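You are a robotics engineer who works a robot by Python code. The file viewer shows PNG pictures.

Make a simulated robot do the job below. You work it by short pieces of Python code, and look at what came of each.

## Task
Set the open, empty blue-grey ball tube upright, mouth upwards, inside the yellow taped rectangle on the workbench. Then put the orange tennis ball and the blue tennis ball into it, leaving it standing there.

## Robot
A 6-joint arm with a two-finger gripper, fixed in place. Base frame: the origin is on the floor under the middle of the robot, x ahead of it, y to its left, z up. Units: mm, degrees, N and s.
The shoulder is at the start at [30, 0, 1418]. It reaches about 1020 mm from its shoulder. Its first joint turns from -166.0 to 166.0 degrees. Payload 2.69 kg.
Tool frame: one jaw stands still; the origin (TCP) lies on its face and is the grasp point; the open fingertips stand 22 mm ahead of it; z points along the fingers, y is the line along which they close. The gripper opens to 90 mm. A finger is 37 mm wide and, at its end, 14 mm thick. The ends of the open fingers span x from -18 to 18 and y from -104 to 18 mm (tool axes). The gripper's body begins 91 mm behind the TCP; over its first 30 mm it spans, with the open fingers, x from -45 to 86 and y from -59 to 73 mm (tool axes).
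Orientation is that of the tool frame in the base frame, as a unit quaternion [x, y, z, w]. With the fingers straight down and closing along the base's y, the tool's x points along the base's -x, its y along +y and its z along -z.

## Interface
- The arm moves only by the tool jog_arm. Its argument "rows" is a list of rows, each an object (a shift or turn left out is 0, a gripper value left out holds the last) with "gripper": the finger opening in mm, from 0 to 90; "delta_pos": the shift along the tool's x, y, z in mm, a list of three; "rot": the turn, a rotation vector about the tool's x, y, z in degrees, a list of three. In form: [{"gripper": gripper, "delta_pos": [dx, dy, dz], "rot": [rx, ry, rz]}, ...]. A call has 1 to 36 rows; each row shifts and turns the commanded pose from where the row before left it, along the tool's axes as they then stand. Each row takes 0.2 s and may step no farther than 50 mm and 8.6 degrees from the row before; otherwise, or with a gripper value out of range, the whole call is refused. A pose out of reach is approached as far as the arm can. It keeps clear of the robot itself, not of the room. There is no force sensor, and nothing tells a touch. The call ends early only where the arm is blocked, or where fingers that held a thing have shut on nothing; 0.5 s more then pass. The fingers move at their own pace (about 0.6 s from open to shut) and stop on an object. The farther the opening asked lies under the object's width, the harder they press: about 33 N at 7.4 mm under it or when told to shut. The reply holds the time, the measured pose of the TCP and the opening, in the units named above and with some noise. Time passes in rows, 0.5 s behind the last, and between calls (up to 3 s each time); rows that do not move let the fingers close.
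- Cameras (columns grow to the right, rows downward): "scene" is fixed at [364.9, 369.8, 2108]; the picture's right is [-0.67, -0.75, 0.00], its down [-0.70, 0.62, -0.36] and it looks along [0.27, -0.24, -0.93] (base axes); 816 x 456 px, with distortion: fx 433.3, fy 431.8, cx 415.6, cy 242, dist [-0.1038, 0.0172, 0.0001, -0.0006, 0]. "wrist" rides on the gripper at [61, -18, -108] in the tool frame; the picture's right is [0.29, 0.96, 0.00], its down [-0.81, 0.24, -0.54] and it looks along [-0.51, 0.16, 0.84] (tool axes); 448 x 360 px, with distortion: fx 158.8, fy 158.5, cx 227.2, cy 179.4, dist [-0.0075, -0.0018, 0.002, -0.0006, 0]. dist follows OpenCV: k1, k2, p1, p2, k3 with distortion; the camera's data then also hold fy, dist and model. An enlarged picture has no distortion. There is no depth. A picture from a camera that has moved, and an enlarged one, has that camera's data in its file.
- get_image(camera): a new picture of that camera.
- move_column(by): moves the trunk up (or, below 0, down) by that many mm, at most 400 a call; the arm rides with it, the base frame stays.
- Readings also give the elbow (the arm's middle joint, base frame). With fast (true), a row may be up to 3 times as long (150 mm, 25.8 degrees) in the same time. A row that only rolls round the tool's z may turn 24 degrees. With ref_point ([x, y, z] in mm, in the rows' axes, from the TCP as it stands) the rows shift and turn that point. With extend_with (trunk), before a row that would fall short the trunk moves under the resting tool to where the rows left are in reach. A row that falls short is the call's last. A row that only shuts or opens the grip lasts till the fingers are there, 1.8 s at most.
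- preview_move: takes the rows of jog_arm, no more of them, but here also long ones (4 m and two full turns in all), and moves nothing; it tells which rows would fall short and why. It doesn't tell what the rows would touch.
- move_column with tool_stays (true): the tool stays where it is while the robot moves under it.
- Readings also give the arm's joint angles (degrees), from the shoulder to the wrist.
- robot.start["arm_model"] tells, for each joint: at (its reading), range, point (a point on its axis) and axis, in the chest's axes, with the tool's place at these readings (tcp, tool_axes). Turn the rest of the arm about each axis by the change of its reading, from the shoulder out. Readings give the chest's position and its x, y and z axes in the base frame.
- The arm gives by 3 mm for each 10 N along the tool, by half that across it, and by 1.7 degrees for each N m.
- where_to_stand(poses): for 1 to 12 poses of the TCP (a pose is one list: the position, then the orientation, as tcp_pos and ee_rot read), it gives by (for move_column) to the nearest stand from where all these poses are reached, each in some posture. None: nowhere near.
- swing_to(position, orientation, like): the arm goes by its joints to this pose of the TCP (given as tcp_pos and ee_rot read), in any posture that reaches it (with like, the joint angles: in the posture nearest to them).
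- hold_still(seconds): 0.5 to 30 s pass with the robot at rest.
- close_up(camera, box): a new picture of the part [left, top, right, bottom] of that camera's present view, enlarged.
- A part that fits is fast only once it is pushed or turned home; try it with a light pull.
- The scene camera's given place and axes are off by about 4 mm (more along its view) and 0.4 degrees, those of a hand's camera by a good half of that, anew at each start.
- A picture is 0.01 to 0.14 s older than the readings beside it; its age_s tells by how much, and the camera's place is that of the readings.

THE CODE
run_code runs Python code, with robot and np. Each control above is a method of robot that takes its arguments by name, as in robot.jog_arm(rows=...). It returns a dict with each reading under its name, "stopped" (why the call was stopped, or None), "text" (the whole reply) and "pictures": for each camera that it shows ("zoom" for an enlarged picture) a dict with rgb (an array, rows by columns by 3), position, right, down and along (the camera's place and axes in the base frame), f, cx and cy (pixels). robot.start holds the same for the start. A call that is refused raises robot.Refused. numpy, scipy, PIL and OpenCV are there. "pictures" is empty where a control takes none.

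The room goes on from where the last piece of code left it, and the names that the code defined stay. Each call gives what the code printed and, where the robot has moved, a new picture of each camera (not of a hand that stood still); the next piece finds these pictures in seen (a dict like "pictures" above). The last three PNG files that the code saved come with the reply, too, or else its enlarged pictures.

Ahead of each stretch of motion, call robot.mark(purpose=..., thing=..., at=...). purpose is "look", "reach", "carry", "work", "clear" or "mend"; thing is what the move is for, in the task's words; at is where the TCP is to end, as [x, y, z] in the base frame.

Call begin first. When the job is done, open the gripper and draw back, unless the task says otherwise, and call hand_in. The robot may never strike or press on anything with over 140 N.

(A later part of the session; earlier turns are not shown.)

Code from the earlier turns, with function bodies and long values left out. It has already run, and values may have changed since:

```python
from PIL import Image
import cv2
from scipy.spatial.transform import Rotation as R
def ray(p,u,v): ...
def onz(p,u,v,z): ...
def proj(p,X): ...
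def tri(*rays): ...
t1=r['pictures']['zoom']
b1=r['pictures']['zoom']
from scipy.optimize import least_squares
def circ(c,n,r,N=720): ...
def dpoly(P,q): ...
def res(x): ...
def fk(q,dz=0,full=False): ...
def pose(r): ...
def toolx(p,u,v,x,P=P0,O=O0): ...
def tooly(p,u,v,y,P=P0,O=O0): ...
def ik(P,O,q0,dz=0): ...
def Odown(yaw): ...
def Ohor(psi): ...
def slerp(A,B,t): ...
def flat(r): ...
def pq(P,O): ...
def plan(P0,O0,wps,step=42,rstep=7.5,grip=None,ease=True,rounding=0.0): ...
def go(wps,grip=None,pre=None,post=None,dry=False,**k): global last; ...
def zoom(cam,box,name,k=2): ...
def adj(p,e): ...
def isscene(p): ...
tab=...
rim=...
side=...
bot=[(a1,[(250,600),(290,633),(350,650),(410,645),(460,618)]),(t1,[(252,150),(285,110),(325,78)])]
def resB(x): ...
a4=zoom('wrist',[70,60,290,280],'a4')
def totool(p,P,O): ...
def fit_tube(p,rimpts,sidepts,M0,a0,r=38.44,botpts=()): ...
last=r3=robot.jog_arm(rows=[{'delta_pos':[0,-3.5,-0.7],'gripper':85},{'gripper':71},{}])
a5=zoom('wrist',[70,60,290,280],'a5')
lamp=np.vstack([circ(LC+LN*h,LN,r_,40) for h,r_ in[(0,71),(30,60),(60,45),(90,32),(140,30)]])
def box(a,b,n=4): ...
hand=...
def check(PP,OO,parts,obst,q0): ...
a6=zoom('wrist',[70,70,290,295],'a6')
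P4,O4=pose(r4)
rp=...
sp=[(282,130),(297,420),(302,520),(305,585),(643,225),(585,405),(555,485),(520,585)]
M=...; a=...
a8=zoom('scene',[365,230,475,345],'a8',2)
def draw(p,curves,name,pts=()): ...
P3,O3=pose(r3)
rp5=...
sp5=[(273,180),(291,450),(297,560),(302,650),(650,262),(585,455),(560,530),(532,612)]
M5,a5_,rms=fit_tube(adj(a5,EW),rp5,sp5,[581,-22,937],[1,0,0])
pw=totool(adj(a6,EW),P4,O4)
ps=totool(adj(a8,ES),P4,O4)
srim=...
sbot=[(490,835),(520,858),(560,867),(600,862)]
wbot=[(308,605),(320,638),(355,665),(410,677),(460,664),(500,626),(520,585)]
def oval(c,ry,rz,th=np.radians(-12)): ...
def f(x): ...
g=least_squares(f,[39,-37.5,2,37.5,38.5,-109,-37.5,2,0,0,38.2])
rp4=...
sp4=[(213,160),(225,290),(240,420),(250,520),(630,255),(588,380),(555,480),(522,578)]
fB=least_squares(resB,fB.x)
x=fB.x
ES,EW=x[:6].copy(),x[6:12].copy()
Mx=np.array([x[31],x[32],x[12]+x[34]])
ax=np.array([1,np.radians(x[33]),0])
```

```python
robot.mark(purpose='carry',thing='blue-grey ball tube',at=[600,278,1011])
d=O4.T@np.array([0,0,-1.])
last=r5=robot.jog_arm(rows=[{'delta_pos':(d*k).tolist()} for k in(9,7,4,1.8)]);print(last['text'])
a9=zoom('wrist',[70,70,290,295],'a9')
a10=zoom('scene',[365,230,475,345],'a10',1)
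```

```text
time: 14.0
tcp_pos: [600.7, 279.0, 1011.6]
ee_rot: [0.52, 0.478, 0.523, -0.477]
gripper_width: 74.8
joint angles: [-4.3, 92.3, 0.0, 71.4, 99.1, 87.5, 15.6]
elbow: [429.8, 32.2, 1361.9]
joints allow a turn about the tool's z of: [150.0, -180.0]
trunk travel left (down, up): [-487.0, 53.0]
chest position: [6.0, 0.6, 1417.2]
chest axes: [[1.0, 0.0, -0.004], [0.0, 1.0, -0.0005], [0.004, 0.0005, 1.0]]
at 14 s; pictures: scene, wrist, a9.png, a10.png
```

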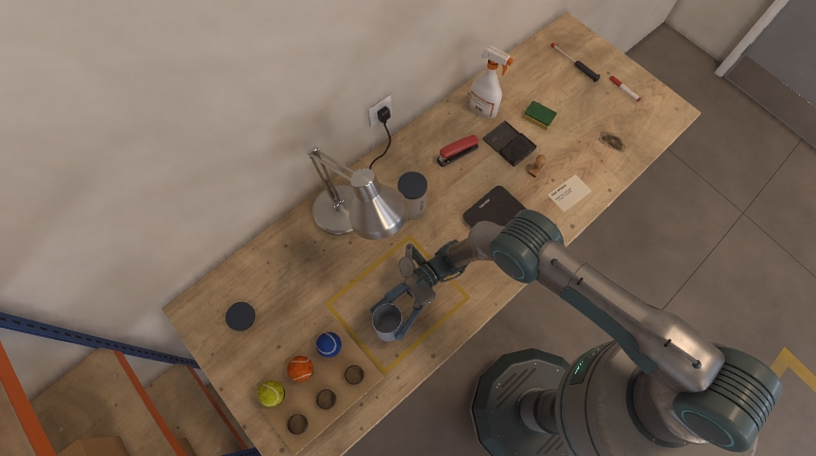

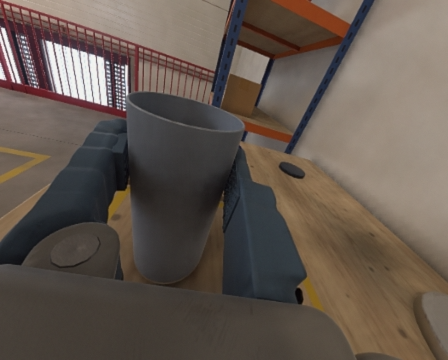

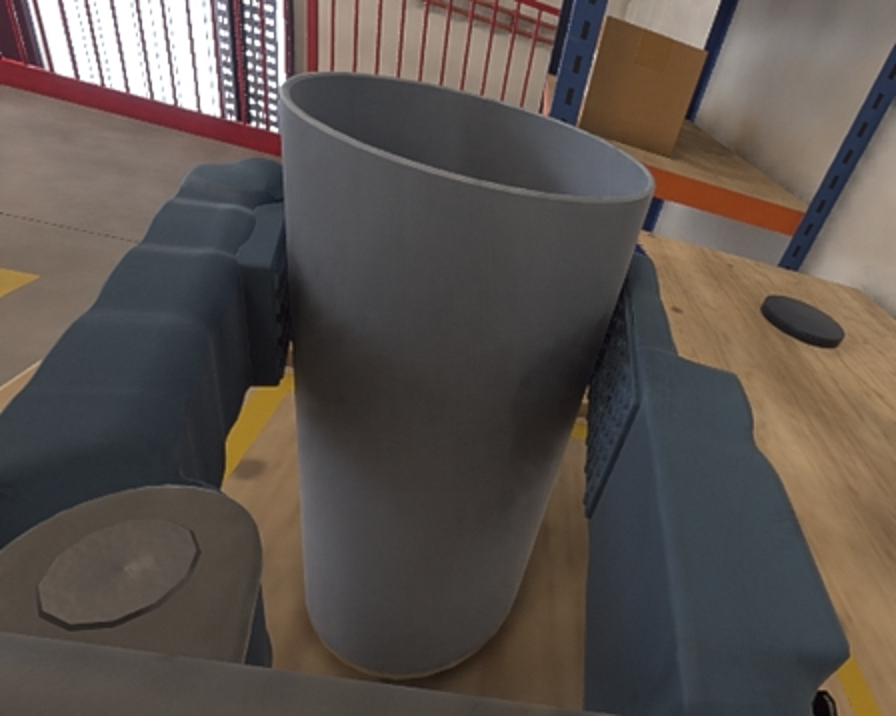

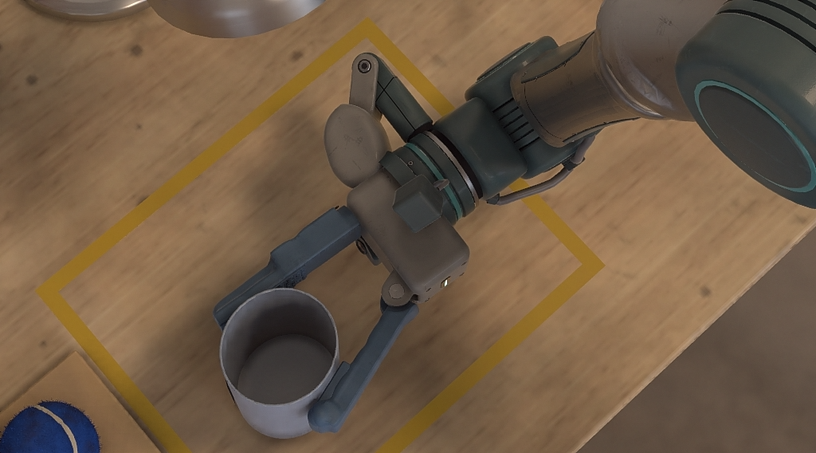

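```python
robot.mark(purpose='clear',thing='blue-grey ball tube',at=[600,279,1010])
last=r6=robot.jog_arm(rows=[{'delta_pos':(d*1.2).tolist()},{'gripper':90}]);print(last['text'])
a11=zoom('wrist',[70,70,290,295],'a11')
def Olean(z,y):
    z=np.array(z,float);z/=np.linalg.norm(z);y=np.array(y,float);y-=z*(y@z);y/=np.linalg.norm(y);return np.stack([np.cross(y,z),y,z],1)
BO=np.array([635,530.3,956]);BB=np.array([634,435,956.5])
Oo=Olean([.22,.38,-.898],[1,0,0.245]);Po=BO-Oo@np.array([0,-39,8]);print(Po,Oo)
tubeW=np.vstack([circ([564,285,h],[0,0,1],38.5,60) for h in np.linspace(900,1050,31)])
def sph(c,r=33.5):
    v=np.random.RandomState(0).randn(400,3);return c+r*v/np.linalg.norm(v,axis=1)[:,None]
fing=np.vstack([box([-18,0,-90],[18,18,22],8)]+[np.array([[xx,-71-(zz+35)*.565-t,zz] for xx in(-18,0,18) for t in(0,14) for zz in np.linspace(-60,12,10)])])
P6,O6=pose(r6)
wps=[(P6+O6@[10,4,-8],O6),(P6+O6@[85,6,-20],slerp(O6,Oo,.12)),([640,400,1125],slerp(O6,Oo,.72)),(Po-Oo[:,2]*70,Oo)]
rows,PP,OO=plan(P6,O6,wps,step=38)
check(PP,OO,{'hand':hand,'fing':fing},{'lamp':lamp,'tube':tubeW},last['joint angles'])
r_,_,_=plan(PP[-1],OO[-1],[(Po,Oo)])
print(robot.preview_move(rows=rows+r_)['text'])
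```

```text
time: 14.7
tcp_pos: [600.7, 277.3, 1011.0]
ee_rot: [0.52, 0.479, 0.523, -0.477]
gripper_width: 89.4
joint angles: [-4.2, 92.5, 0.0, 71.2, 99.0, 87.5, 15.7]
elbow: [431.0, 28.3, 1360.9]
joints allow a turn about the tool's z of: [150.0, -180.0]
trunk travel left (down, up): [-487.0, 53.0]
chest position: [5.9, 0.5, 1417.2]
chest axes: [[1.0, 0.0, -0.0039], [0.0, 1.0, -0.0004], [0.0039, 0.0004, 1.0]]
[671.12 527.26 972.47] [[-0.09  0.97  0.22]
 [ 0.92  0.    0.38]
 [ 0.37  0.24 -0.9 ]]
[ 601.  277. 1011.] [-4. 93. 70. 99. 87. 17.] True 0.0 | hand: z56 lamp150 tube59 | fing: z93 lamp224 tube2 | fore-lamp 113
[ 604.  267. 1027.] [-3. 90. 72. 98. 87. 17.] True 0.0 | hand: z74 lamp130 tube68 | fing: z109 lamp207 tube4 | fore-lamp 109
[ 604.  259. 1070.] [-2. 82. 81. 96. 83. 15.] True 0.0 | hand: z127 lamp77 tube79 | fing: z149 lamp161 tube5 | fore-lamp 98
[ 605.  257. 1097.] [-2. 76. 87. 95. 79. 15.] True 0.0 | hand: z164 lamp41 tube85 | fing: z174 lamp128 tube27 | fore-lamp 89
[ 608.  267. 1106.] [-4. 71. 91. 95. 72. 15.] True 0.0 | hand: z184 lamp18 tube83 | fing: z179 lamp109 tube32 | fore-lamp 70
[ 614.  289. 1114.] [-7. 67. 92. 95. 63. 17.] True 0.0 | hand: z203 lamp3 tube76 | fing: z182 lamp94 tube34 | fore-lamp 42
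[ 622.  319. 1119.] [-12.  64.  92.  95.  55.  20.] True 0.0 | hand: z219 lamp6 tube73 | fing: z184 lamp89 tube40 | fore-lamp 12
[ 630.  353. 1123.] [-16.  62.  90.  93.  45.  26.] True 0.0 | hand: z234 lamp8 tube84 | fing: z185 lamp102 tube54 | fore-lamp 2
[ 637.  385. 1125.] [-21.  61.  87.  87.  37.  34.] True 0.0 | hand: z246 lamp10 tube100 | fing: z185 lamp118 tube72 | fore-lamp 20
[ 642.  413. 1123.] [-25.  61.  83.  77.  30.  46.] True 0.0 | hand: z253 lamp34 tube103 | fing: z181 lamp140 tube90 | fore-lamp 49
[ 647.  440. 1106.] [-28.  64.  77.  65.  26.  60.] True 0.0 | hand: z243 lamp64 tube98 | fing: z163 lamp170 tube102 | fore-lamp 75
[ 651.  467. 1077.] [-32.  68.  69.  49.  23.  77.] True 0.0 | hand: z221 lamp92 tube95 | fing: z134 lamp207 tube114 | fore-lamp 104
[ 654.  489. 1050.] [-34.  73.  61.  33.  24.  94.] True 0.0 | hand: z199 lamp121 tube101 | fing: z106 lamp241 tube129 | fore-lamp 133
[ 656.  501. 1035.] [-36.  76.  56.  25.  25. 102.] True 0.0 | hand: z187 lamp135 tube108 | fing: z92 lamp258 tube139 | fore-lamp 148
every row is in reach
at 15 s; pictures: scene, wrist, a11.png
```

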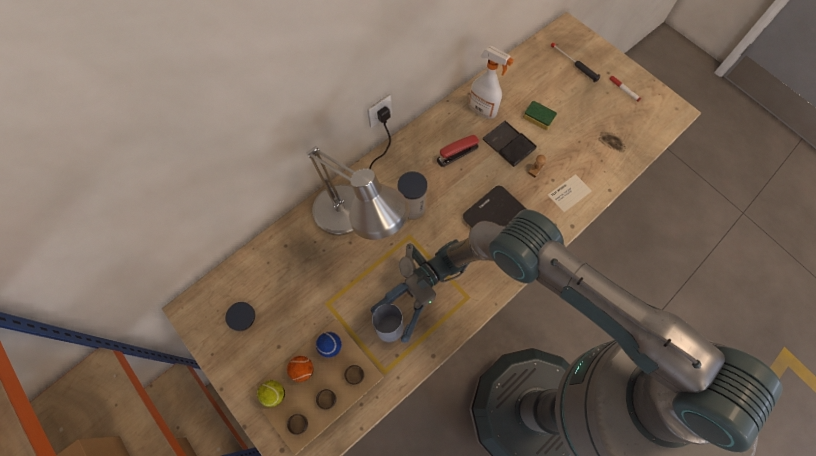

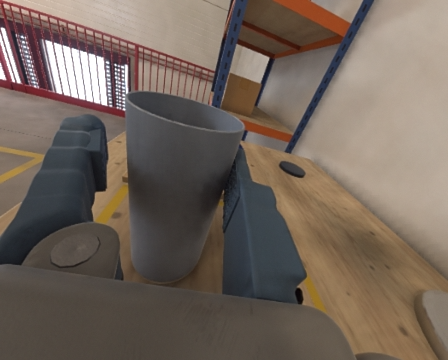

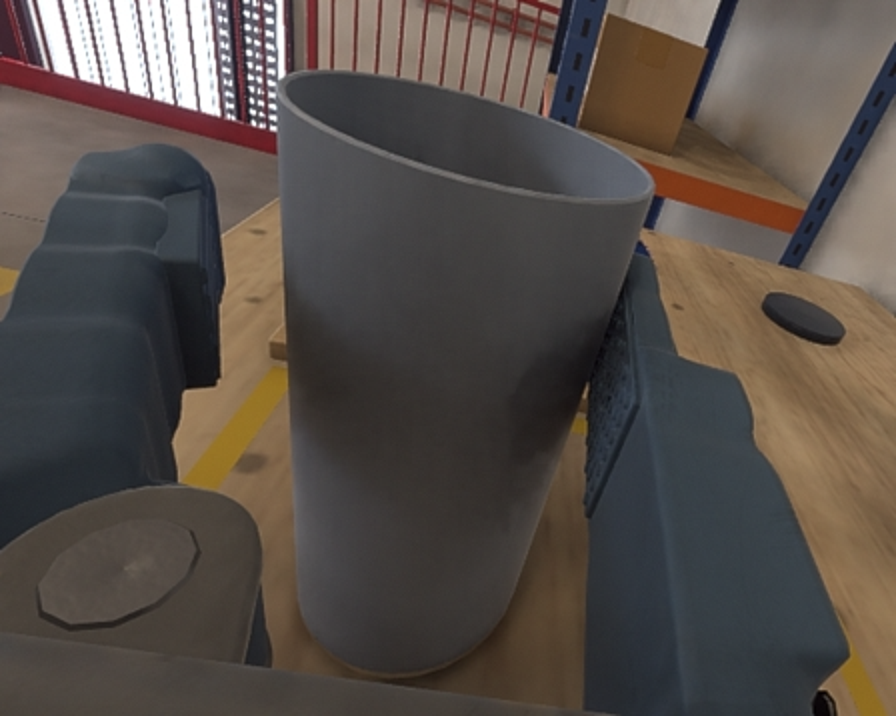

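```python
for q in[(725,84),(705,105),(770,100),(648,255),(935,165),(1100,50),(1060,335),(1140,340)]: print(q,toolx(adj(a8,ES),*q,0,P4,O4))
wps=[(P6+O6@[6,4,-8],O6),(P6+O6@[76,4,-16],slerp(O6,Oo,.06)),([572,330,1108],slerp(O6,Oo,.38)),([600,440,1100],slerp(O6,Oo,.78)),(Po-Oo[:,2]*70,Oo)]
rows,PP,OO=plan(P6,O6,wps,step=36)
check(PP,OO,{'hand':hand,'fing':fing},{'lamp':lamp,'tube':tubeW},last['joint angles'])
rp11=[(277,90),(290,74),(330,69),(400,75),(470,92),(550,117),(610,146),(646,171),(655,188),(320,133),(380,159),(460,183),(540,199),(610,205)]
sp11=[(279,150),(284,270),(290,420),(296,570),(645,225),(585,405),(550,500),(520,580)]
for e in(np.zeros(6),EW):
    M,a,rms=fit_tube(adj(a11,e),rp11,sp11,[562,282,1050],[0,0,1],r=37.9);print(M,a*100,rms,O6.T@(M-P6))
```

```text
(725, 84) [   0.    106.12 -167.15]
(705, 105) [   0.    104.07 -157.1 ]
(770, 100) [   0.     92.16 -175.91]
(648, 255) [   0.     72.36 -109.69]
(935, 165) [   0.     39.62 -206.34]
(1100, 50) [   0.     38.55 -277.48]
(1060, 335) [   0.    -32.78 -202.48]
(1140, 340) [   0.    -50.17 -222.62]
[ 601.  277. 1011.] [-4. 93. 70. 99. 87. 17.] True 0.0 | hand: z56 lamp150 tube59 | fing: z93 lamp224 tube2 | fore-lamp 113
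[ 604.  267. 1024.] [-3. 91. 72. 98. 87. 17.] True 0.0 | hand: z70 lamp133 tube69 | fing: z106 lamp210 tube4 | fore-lamp 111
[ 604.  262. 1066.] [-3. 84. 80. 97. 85. 16.] True 0.0 | hand: z118 lamp87 tube75 | fing: z147 lamp168 tube4 | fore-lamp 100
[ 602.  262. 1091.] [-3. 78. 85. 96. 82. 15.] True 0.0 | hand: z150 lamp55 tube78 | fing: z168 lamp140 tube20 | fore-lamp 92
[ 590.  281. 1101.] [-5. 72. 92. 98. 74. 13.] True 0.0 | hand: z175 lamp31 tube68 | fing: z174 lamp126 tube29 | fore-lamp 80
[ 576.  311. 1107.] [-10.  67.  98. 101.  66.  11.] True 0.0 | hand: z192 lamp35 tube58 | fing: z176 lamp128 tube33 | fore-lamp 70
[ 572.  340. 1108.] [-14.  63. 100. 103.  57.  11.] True 0.0 | hand: z204 lamp20 tube60 | fing: z174 lamp137 tube42 | fore-lamp 59
[ 577.  371. 1107.] [-19.  61.  98. 104.  47.  15.] True 0.0 | hand: z215 lamp13 tube67 | fing: z170 lamp152 tube57 | fore-lamp 52
[ 586.  403. 1105.] [-24.  60.  95. 101.  37.  21.] True 0.0 | hand: z223 lamp27 tube74 | fing: z165 lamp167 tube78 | fore-lamp 61
[ 597.  433. 1101.] [-28.  60.  89.  92.  28.  33.] True 0.0 | hand: z231 lamp66 tube86 | fing: z160 lamp184 tube98 | fore-lamp 84
[ 610.  457. 1093.] [-31.  63.  82.  75.  22.  51.] True 0.0 | hand: z230 lamp89 tube95 | fing: z150 lamp204 tube112 | fore-lamp 106
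[ 628.  478. 1071.] [-34.  67.  73.  53.  21.  74.] True 0.0 | hand: z215 lamp110 tube98 | fing: z128 lamp227 tube122 | fore-lamp 124
[ 646.  494. 1048.] [-35.  73.  63.  34.  23.  94.] True 0.0 | hand: z197 lamp126 tube103 | fing: z104 lamp247 tube132 | fore-lamp 140
[ 656.  501. 1035.] [-36.  76.  56.  25.  25. 102.] True 0.0 | hand: z187 lamp135 tube108 | fing: z92 lamp258 tube139 | fore-lamp 148
[ 564.92  286.58 1047.94] [-0.55 -1.36 99.99] 0.5003439299370966 [ 37.11 -36.27   6.18]
[ 564.8   284.71 1048.76] [ 0.92 -1.01 99.99] 0.5003622024503684 [ 37.93 -36.22   4.31]
at 15 s; pictures: none, as the robot has not moved
```

```python
a12=zoom('scene',[362,297,414,349],'a12',2)
print(a12['f'])
a13=zoom('wrist',[110,80,260,200],'a13',2)
```

```text
7417.8
at 15 s; pictures: a12.png, a13.png
```

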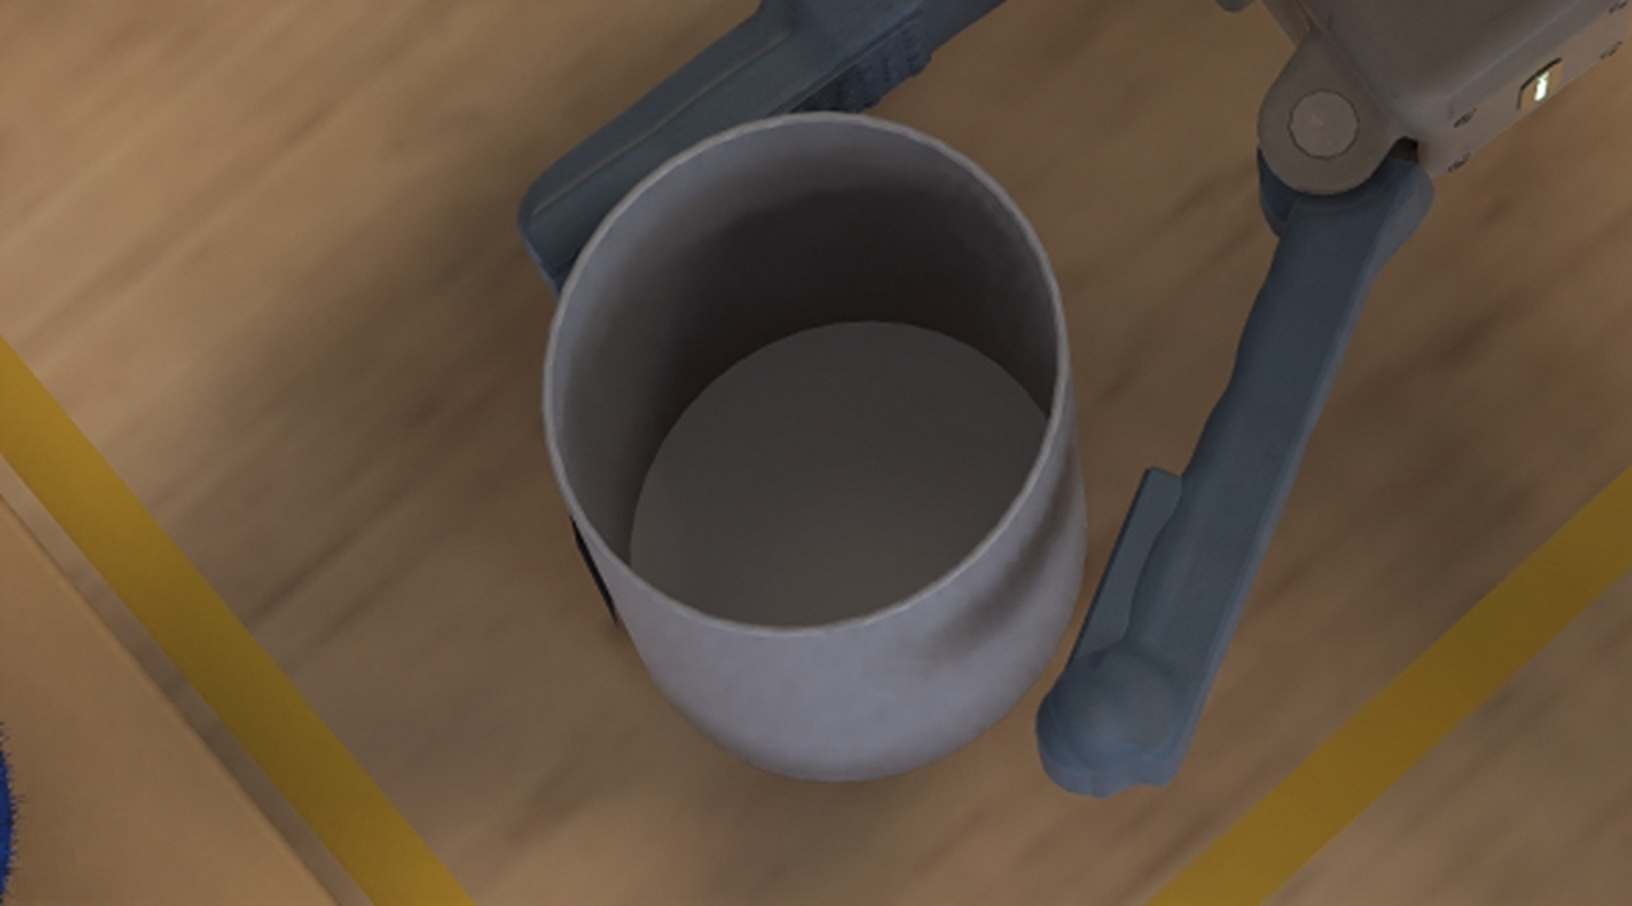

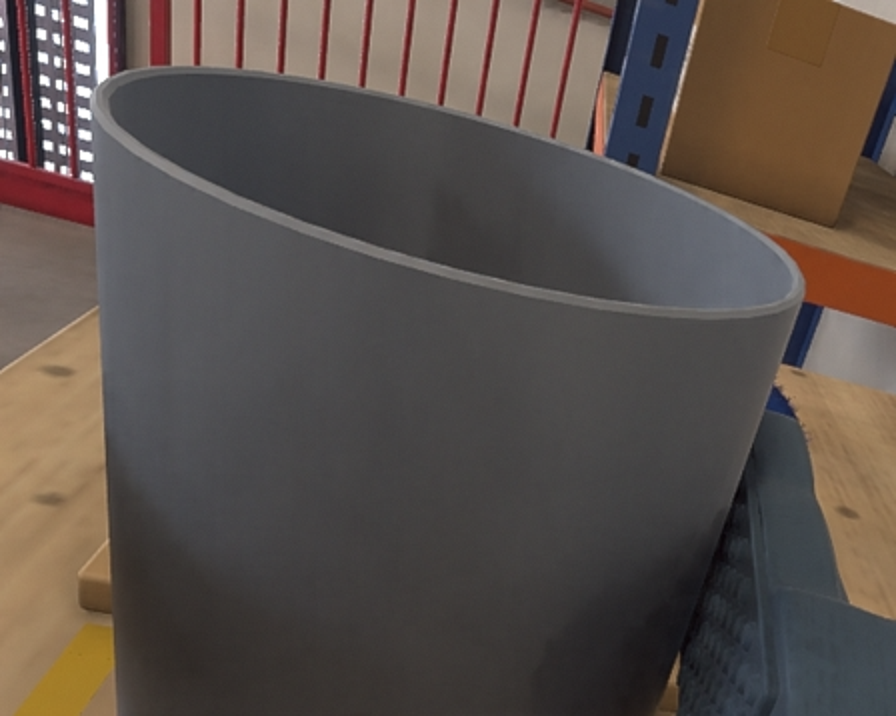

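```python
def ell(p,pts,z):
    X=np.array([onz(p,u,v,z)[:2] for u,v in pts],np.float32);return cv2.fitEllipse(X)
print(ell(adj(a12,ES),[(543,395),(556,305),(600,225),(670,160),(750,121),(830,111),(920,129),(1000,185),(1052,265),(1070,360),(1052,455),(1000,540),(920,600),(840,631),(770,638),(680,617),(605,562),(558,480)],1050))
hand=np.vstack([box([-45,-59,-135],[30,30,-91]),box([-20,30,-140],[20,75,-95],3),box([-15,40,-182],[15,108,-150],3),np.vstack([circ([0,0,z],[0,0,1],52,12) for z in(-150,-190,-230,-280)]),box([45,-40,-160],[90,5,-95],3)])
wps=[(P6+O6@[6,4,-8],O6),(P6+O6@[74,4,-16],slerp(O6,Oo,.05)),([562,335,1104],slerp(O6,Oo,.36)),([592,450,1092],slerp(O6,Oo,.76)),(Po-Oo[:,2]*70,Oo)]
rows,PP,OO=plan(P6,O6,wps,step=34)
check(PP,OO,{'hand':hand,'fing':fing},{'lamp':lamp,'tube':tubeW},last['joint angles'])
print(rows[:3])
```

```text
((567.0829467773438, 282.0583801269531), (73.60861206054688, 77.3353042602539), 4.244075775146484)
[ 601.  277. 1011.] [-4. 93. 70. 99. 87. 17.] True 0.0 | hand: z59 lamp161 tube57 | fing: z93 lamp224 tube2 | fore-lamp 113
[ 604.  267. 1023.] [-3. 91. 72. 98. 87. 17.] True 0.0 | hand: z72 lamp148 tube67 | fing: z105 lamp211 tube4 | fore-lamp 111
[ 604.  262. 1063.] [-3. 84. 79. 97. 86. 16.] True 0.0 | hand: z116 lamp110 tube73 | fing: z143 lamp172 tube3 | fore-lamp 101
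[ 602.  262. 1087.] [-3. 79. 84. 96. 83. 15.] True 0.0 | hand: z149 lamp88 tube76 | fing: z166 lamp144 tube18 | fore-lamp 93
[ 586.  282. 1097.] [-5. 73. 92. 98. 75. 12.] True 0.0 | hand: z169 lamp87 tube65 | fing: z171 lamp132 tube25 | fore-lamp 84
[ 567.  315. 1103.] [-10.  68.  99. 102.  67.   9.] True 0.0 | hand: z186 lamp65 tube52 | fing: z173 lamp138 tube29 | fore-lamp 78
[ 562.  346. 1104.] [-15.  64. 101. 105.  58.  10.] True 0.0 | hand: z198 lamp42 tube54 | fing: z170 lamp149 tube40 | fore-lamp 70
[ 568.  380. 1102.] [-20.  62.  99. 106.  49.  13.] True 0.0 | hand: z208 lamp38 tube62 | fing: z166 lamp166 tube57 | fore-lamp 63
[ 577.  414. 1098.] [-25.  61.  95. 104.  38.  19.] True 0.0 | hand: z215 lamp56 tube70 | fing: z159 lamp182 tube79 | fore-lamp 71
[ 589.  443. 1094.] [-29.  61.  89.  96.  29.  30.] True 0.0 | hand: z221 lamp91 tube82 | fing: z152 lamp199 tube102 | fore-lamp 91
[ 603.  465. 1085.] [-32.  63.  83.  80.  23.  47.] True 0.0 | hand: z221 lamp119 tube93 | fing: z142 lamp216 tube115 | fore-lamp 112
[ 624.  484. 1066.] [-34.  68.  73.  55.  20.  72.] True 0.0 | hand: z209 lamp134 tube98 | fing: z122 lamp235 tube125 | fore-lamp 128
[ 645.  496. 1046.] [-35.  73.  62.  34.  23.  94.] True 0.0 | hand: z195 lamp146 tube104 | fing: z102 lamp250 tube134 | fore-lamp 142
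[ 656.  501. 1035.] [-36.  76.  56.  25.  25. 102.] True 0.0 | hand: z187 lamp153 tube108 | fing: z92 lamp258 tube139 | fore-lamp 148
[{'delta_pos': [12.361961290009662, 4.174419424932902, -9.813119503778562], 'rot': [-0.020598820069472633, -0.3847542026159096, -0.08521418533496153]}, {'delta_pos': [39.563420824222824, 0.3021993251035565, -5.2999144001646], 'rot': [-0.08855162542337171, -1.6540078468184511, -0.36632460476328293]}, {'delta_pos': [24.46554828920491, -1.117702578624799, -1.3147149215319216], 'rot': [-0.15351576122025754, -2.867437751194811, -0.6350713528416843]}]
at 15 s; pictures: none, as the robot has not moved
```

```python
Pa=P6+O6@[0,4,-3]
wps=[(P6+O6@[14,6.5,-14],O6),(P6+O6@[74,6.5,-18],slerp(O6,Oo,.05)),([561,337,1104],slerp(O6,Oo,.36)),([592,450,1092],slerp(O6,Oo,.76)),(Po-Oo[:,2]*70,Oo)]
rows,PP,OO=plan(Pa,O6,wps,step=34)
rows=[{'delta_pos':[0,4,-3],'gripper':90}]+rows
robot.mark(purpose='reach',thing='orange tennis ball',at=Po.round(1).tolist())
last=r7=robot.jog_arm(rows=rows);print(last['stopped'],last['text'])
a14=zoom('scene',[362,297,414,349],'a14',2)
a15=zoom('wrist',[110,80,270,220],'a15',2)
```

```text
None time: 18.7
tcp_pos: [655.5, 501.6, 1033.4]
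ee_rot: [0.676, 0.702, 0.218, -0.054]
gripper_width: 89.4
joint angles: [-35.7, 75.5, 0.0, 58.2, 26.0, 24.4, 101.7]
elbow: [358.1, 234.5, 1481.8]
joints allow a turn about the tool's z of: [70.0, -270.0]
trunk travel left (down, up): [-487.0, 53.0]
chest position: [3.9, 2.6, 1417.9]
chest axes: [[1.0, 0.0, -0.0037], [0.0, 1.0, -0.0024], [0.0037, 0.0024, 1.0]]
at 19 s; pictures: scene, wrist, a14.png, a15.png
```

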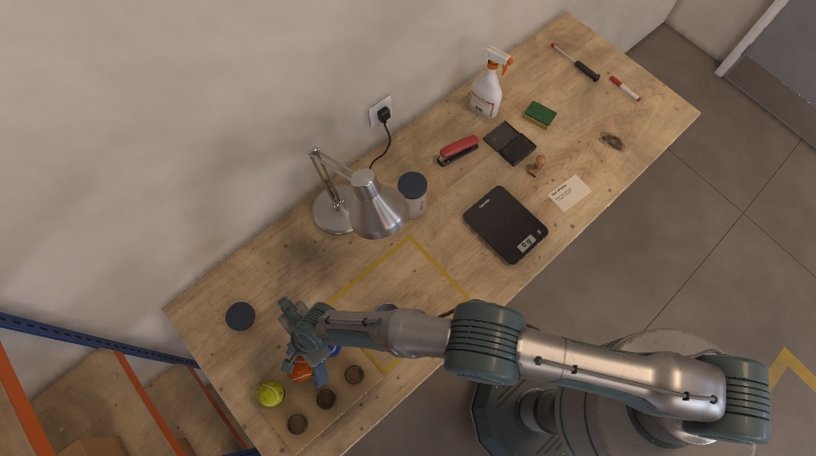

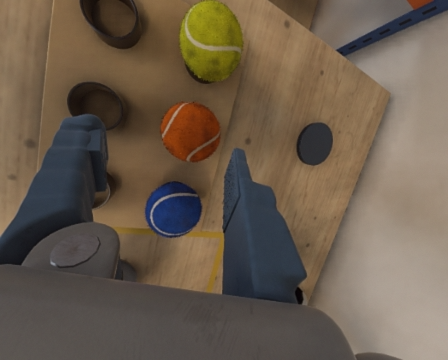

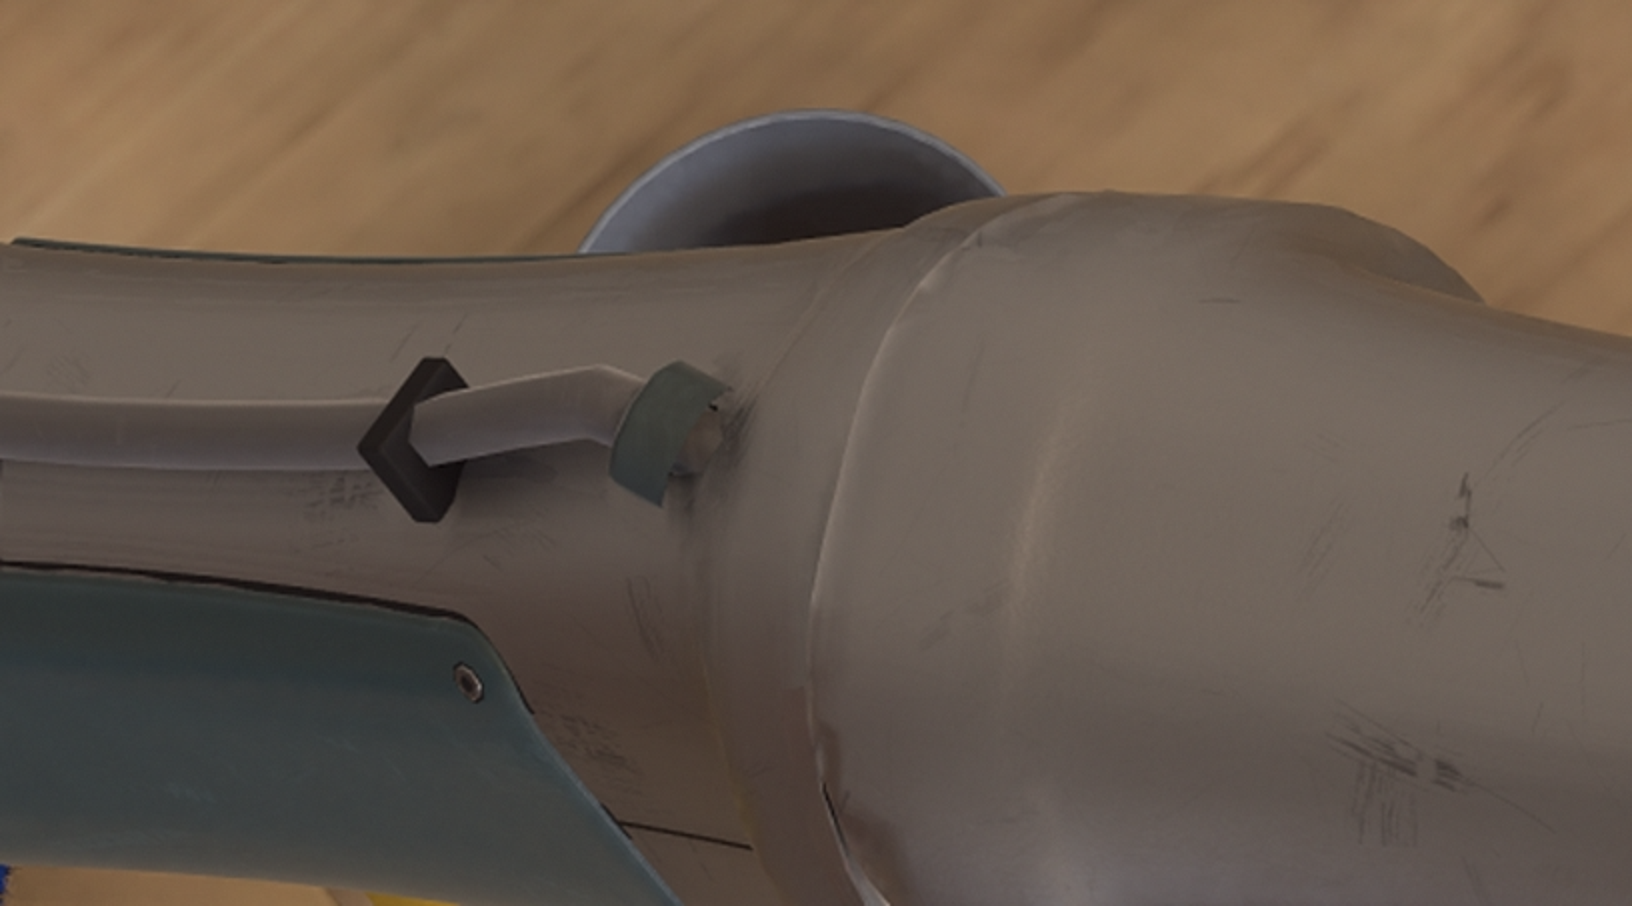

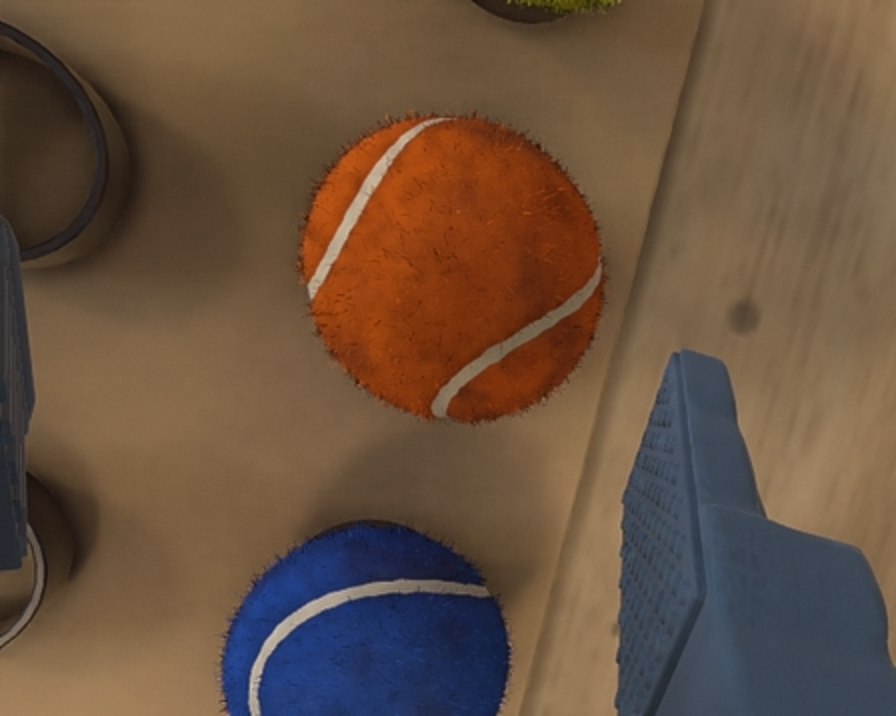

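```python
def ball_pts(p,col):
    hsv=cv2.cvtColor(cv2.GaussianBlur(p['rgb'],(5,5),0),cv2.COLOR_RGB2HSV)
    H,S,V=[hsv[...,i].astype(int) for i in range(3)]
    m=((H<14)&(S>190)) if col=='orange' else ((H>106)&(H<125)&(S>150))
    m=cv2.morphologyEx(m.astype(np.uint8),cv2.MORPH_CLOSE,cv2.getStructuringElement(cv2.MORPH_ELLIPSE,(31,31)))
    m=cv2.morphologyEx(m,cv2.MORPH_OPEN,cv2.getStructuringElement(cv2.MORPH_ELLIPSE,(15,15)))
    c=max(cv2.findContours(m,cv2.RETR_EXTERNAL,cv2.CHAIN_APPROX_NONE)[0],key=cv2.contourArea)[:,0][::6]
    return c[(c[:,0]>2)&(c[:,1]>2)&(c[:,0]<m.shape[1]-3)&(c[:,1]<m.shape[0]-3)]
def fit_ball(p,col,r=33.1):
    pts=ball_pts(p,col);D=np.array([ray(p,*q)[1] for q in pts]);o=np.array(p['position']);c=D.mean(0);c/=np.linalg.norm(c)
    C0=o+c*r/np.sin(np.arccos(D@c).mean())
    g=least_squares(lambda C:np.linalg.norm(np.cross(C-o,D),axis=1)-r,C0,loss='cauchy',f_scale=.3)
    return g.x,round(float(np.median(np.abs(g.fun))),2)
a16=zoom('wrist',[120,90,260,245],'a16',2)
P7,O7=pose(r7)
for col in('orange','blue'):
    for e in(np.zeros(6),EW):
        C,e_=fit_ball(adj(a16,e),col);print(col,C,e_,O7.T@(C-P7))
    print('scene',fit_ball(adj(b1,ES),col))
```

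```text
orange [631.16 528.83 954.09] 0.13 [ -2.23 -42.39  76.3 ]
orange [630.43 528.59 956.1 ] 0.13 [ -1.64 -42.63  74.24]
scene (array([637.93, 530.95, 951.68]), 0.18)
blue [631.86 431.43 949.64] 0.33 [-94.06 -41.89  43.54]
blue [629.6  431.19 951.78] 0.33 [-93.31 -43.59  41.04]
scene (array([644.42, 437.14, 919.81]), 0.26)
at 19 s; pictures: a16.png
```

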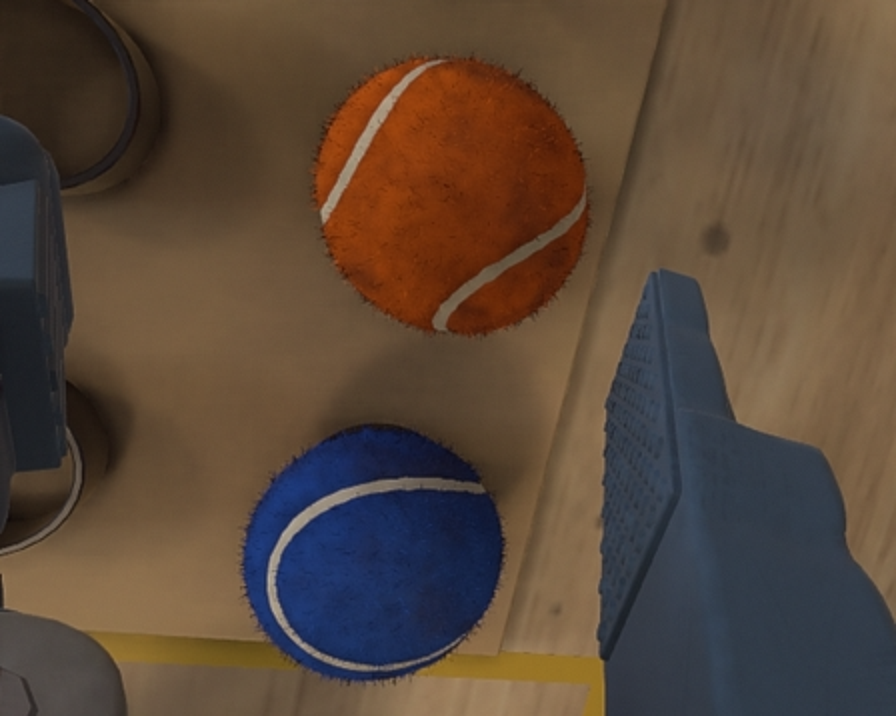

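```python
Co=np.array([-2,-42.5,75.3])
Pg1=P7+O7@(Co-[0,-33.6,7.5])
robot.mark(purpose='reach',thing='orange tennis ball',at=Pg1.round(1).tolist())
rows,PP,OO=plan(P7,O7,[(P7+O7@(Co-[0,-37,13]),O7)],step=28,grip=80)
rows+=[{'delta_pos':[0,-3.4,5.5],'gripper':73},{'gripper':60},{}]
last=r8=robot.jog_arm(rows=rows);print(last['stopped'],last['text'])
a17=zoom('wrist',[100,85,270,235],'a17',2);P8,O8=pose(r8)
for e in(np.zeros(6),EW):
    C,e_=fit_ball(adj(a17,e),'orange');print(C,e_,O8.T@(C-P8))
```

```text
None time: 21.1
tcp_pos: [661.7, 526.6, 968.9]
ee_rot: [0.675, 0.703, 0.216, -0.054]
gripper_width: 64.7
joint angles: [-37.0, 87.6, 0.0, 42.0, 21.4, 27.9, 107.6]
elbow: [354.0, 244.8, 1395.3]
joints allow a turn about the tool's z of: [60.0, -280.0]
trunk travel left (down, up): [-487.0, 53.0]
chest position: [3.5, 2.8, 1417.9]
chest axes: [[1.0, 0.0, -0.0035], [0.0, 1.0, -0.0026], [0.0035, 0.0026, 1.0]]
[632.33 528.35 954.58] 0.2 [ -1.22 -31.9    7.22]
[631.35 528.27 956.63] 0.2 [ -0.47 -32.38   5.13]
at 21 s; pictures: scene, wrist, a17.png
```

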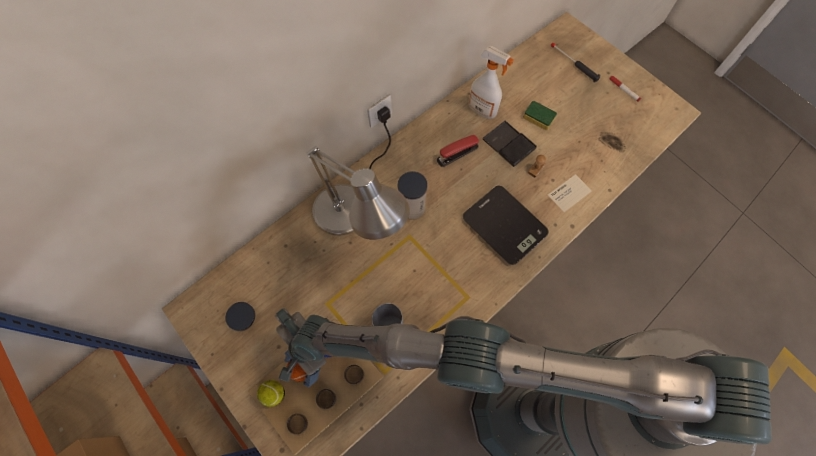

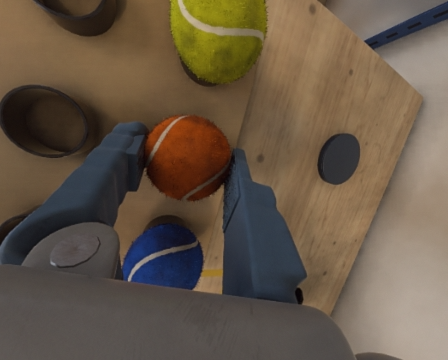

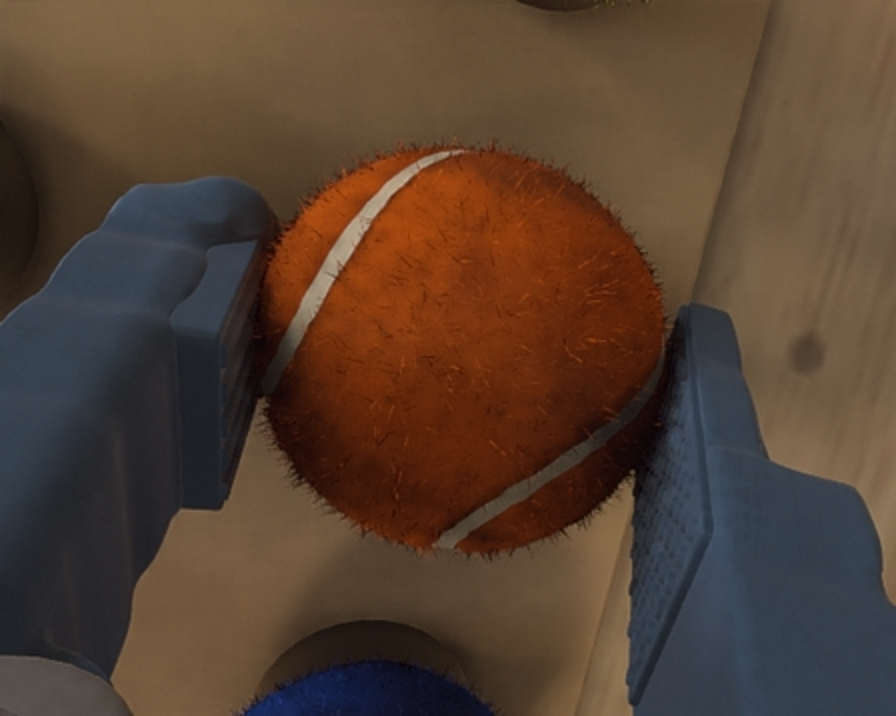

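```python
Cb=np.array([-1,-32.3,6.5]);TM=np.array([564.5,283,1050])
Od=Odown(-55)@R.from_euler('x',-4,degrees=True).as_matrix();print(Od)
Phov=TM+[0,0,72]-Od@Cb
wps=[(P8+[-4,-6,50],O8),([625,415,1112],slerp(O8,Od,.55)),(Phov,Od)]
rows,PP,OO=plan(P8,O8,wps,step=38)
check(PP,OO,{'hand':hand,'ball':np.vstack([sph(Cb),fing])},{'lamp':lamp,'tube':tubeW,'blue':sph(np.array([631,432,954]))},last['joint angles'])
check([TM+[0,0,18]-Od@Cb],[Od],{'hand':hand},{'lamp':lamp},last['joint angles'])
print(robot.preview_move(rows=rows)['text'])
a18=zoom('scene',[362,297,414,349],'a18',2)
```

```text
[[-0.57  0.82  0.06]
 [ 0.82  0.57  0.04]
 [ 0.    0.07 -1.  ]]
[662. 527. 969.] [-37.  90.  38.  20.  30. 109.] True 0.0 | hand: z121 lamp172 tube112 blue44 | ball: z22 lamp314 tube165 blue30 | fore-lamp 160
[661. 525. 990.] [-37.  86.  43.  21.  29. 109.] True 0.0 | hand: z142 lamp169 tube115 blue64 | ball: z44 lamp301 tube164 blue32 | fore-lamp 161
[ 657.  519. 1023.] [-37.  80.  49.  21.  29. 107.] True 0.0 | hand: z176 lamp168 tube122 blue97 | ball: z77 lamp280 tube157 blue38 | fore-lamp 162
[ 651.  503. 1052.] [-36.  76.  54.  18.  32. 105.] True 0.0 | hand: z210 lamp171 tube119 blue129 | ball: z106 lamp257 tube141 blue43 | fore-lamp 161
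[ 643.  475. 1079.] [-35.  70.  60.  16.  33. 101.] True 0.0 | hand: z241 lamp161 tube117 blue163 | ball: z133 lamp227 tube115 blue53 | fore-lamp 153
[ 633.  443. 1100.] [-34.  65.  67.  14.  35.  97.] True 0.0 | hand: z268 lamp146 tube124 blue195 | ball: z155 lamp198 tube81 blue70 | fore-lamp 145
[ 624.  411. 1113.] [-33.  62.  72.  11.  36.  93.] True 0.0 | hand: z285 lamp129 tube135 blue218 | ball: z168 lamp173 tube53 blue88 | fore-lamp 138
[ 614.  380. 1121.] [-31.  59.  76.   8.  36.  90.] True 0.0 | hand: z298 lamp113 tube149 blue232 | ball: z177 lamp152 tube42 blue109 | fore-lamp 131
[ 603.  346. 1128.] [-30.  56.  81.   5.  37.  86.] True 0.0 | hand: z309 lamp99 tube160 blue242 | ball: z184 lamp131 tube35 blue134 | fore-lamp 123
[ 595.  317. 1130.] [-29.  54.  85.   2.  36.  84.] True 0.0 | hand: z316 lamp86 tube165 blue250 | ball: z188 lamp115 tube42 blue149 | fore-lamp 117
[ 590.  302. 1131.] [-28.  53.  87.   1.  36.  83.] True 0.0 | hand: z318 lamp79 tube167 blue254 | ball: z189 lamp109 tube47 blue158 | fore-lamp 114
[ 590.  302. 1077.] [-28.  59.  85.   1.  32.  82.] True 0.0 | hand: z264 lamp79 | fore-lamp 86
every row is in reach
at 21 s; pictures: scene, wrist, a18.png
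```

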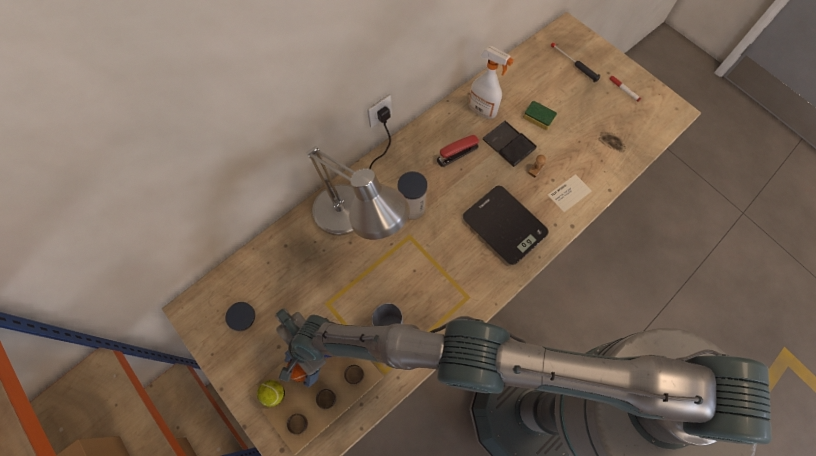

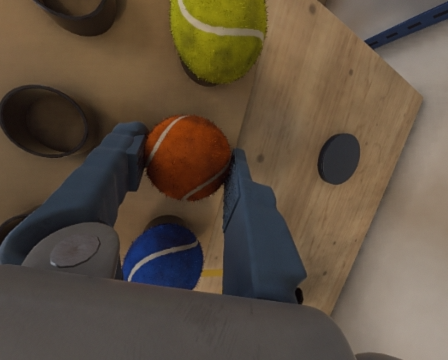

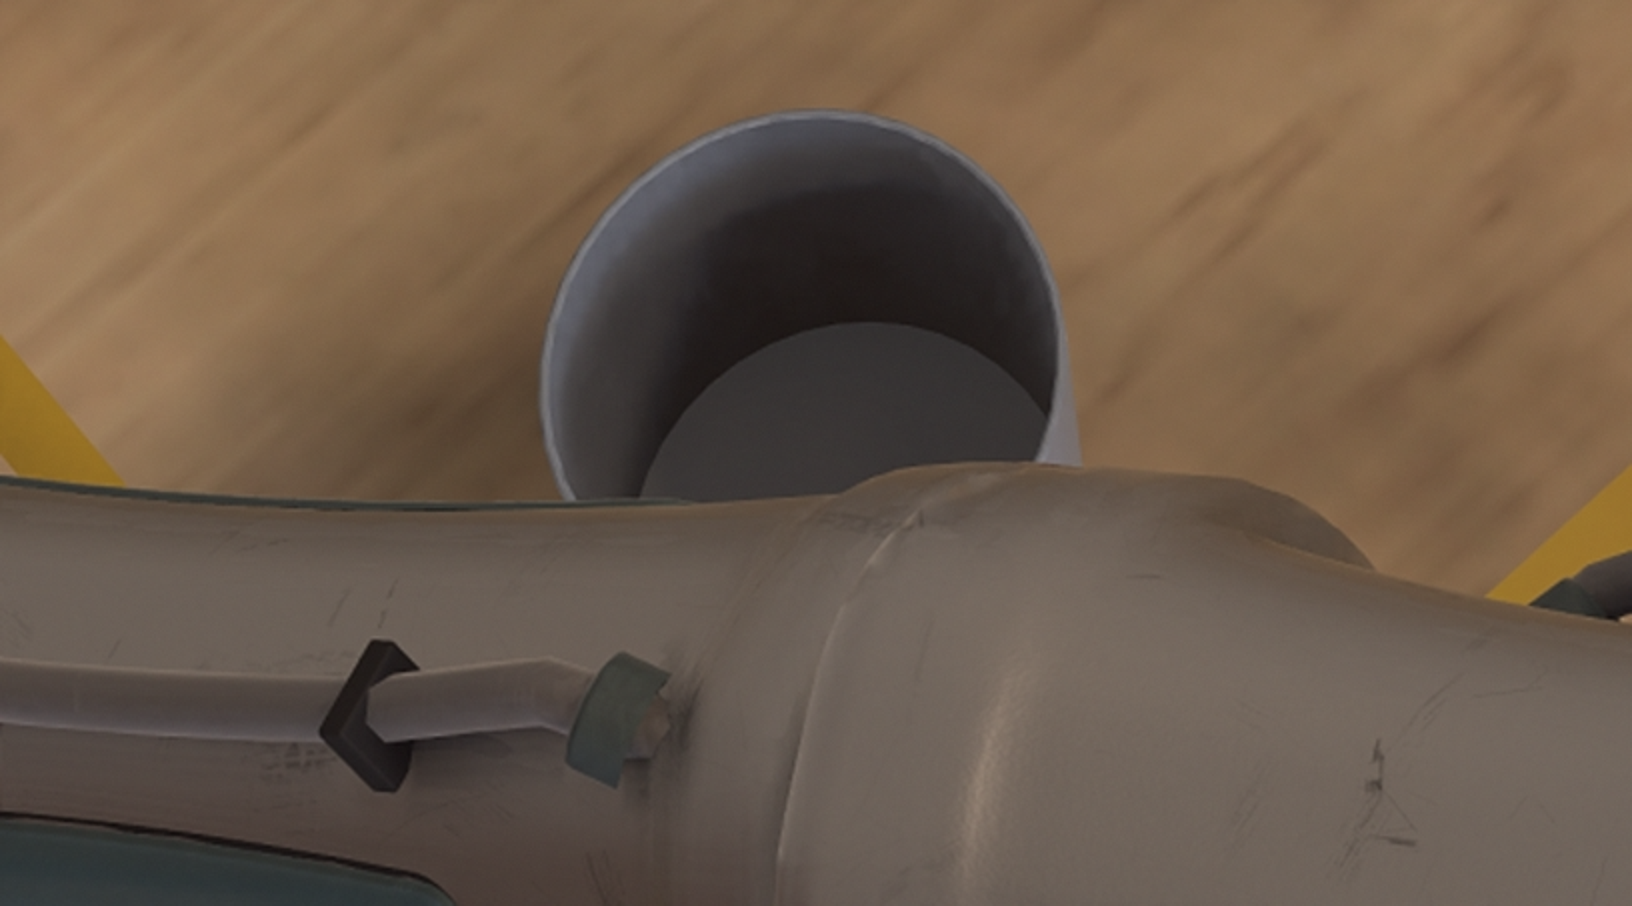

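```python
robot.mark(purpose='carry',thing='orange tennis ball',at=(TM+[0,0,19]-Od@Cb).round(1).tolist())
last=r9=robot.jog_arm(rows=rows);print(last['stopped'],last['text'])
a19=zoom('wrist',[115,80,265,215],'a19',2);P9,O9=pose(r9)
for e in(np.zeros(6),EW):
    C,e_=fit_ball(adj(a19,e),'orange');print(C,e_,O9.T@(C-P9))
draw(a19,[(circ(TM,[0,0,1],37.8,240),(0,255,0))],'o1')
```

```text
None time: 24.0
tcp_pos: [590.0, 300.1, 1132.2]
ee_rot: [0.46, 0.887, 0.032, 0.016]
gripper_width: 64.7
joint angles: [-27.9, 52.1, 0.0, 88.5, 1.2, 35.1, 81.8]
elbow: [334.3, 161.4, 1637.5]
joints allow a turn about the tool's z of: [90.0, -250.0]
trunk travel left (down, up): [-487.0, 53.0]
chest position: [4.9, 1.3, 1416.7]
chest axes: [[1.0, 0.0, -0.0035], [0.0, 1.0, -0.0016], [0.0035, 0.0016, 1.0]]
[ 566.16  282.1  1121.17] 0.16 [ -0.99 -30.57   8.86]
[ 565.21  282.35 1123.23] 0.16 [ -0.23 -31.06   6.77]
at 24 s; pictures: scene, wrist, a19.png, o1.png
```

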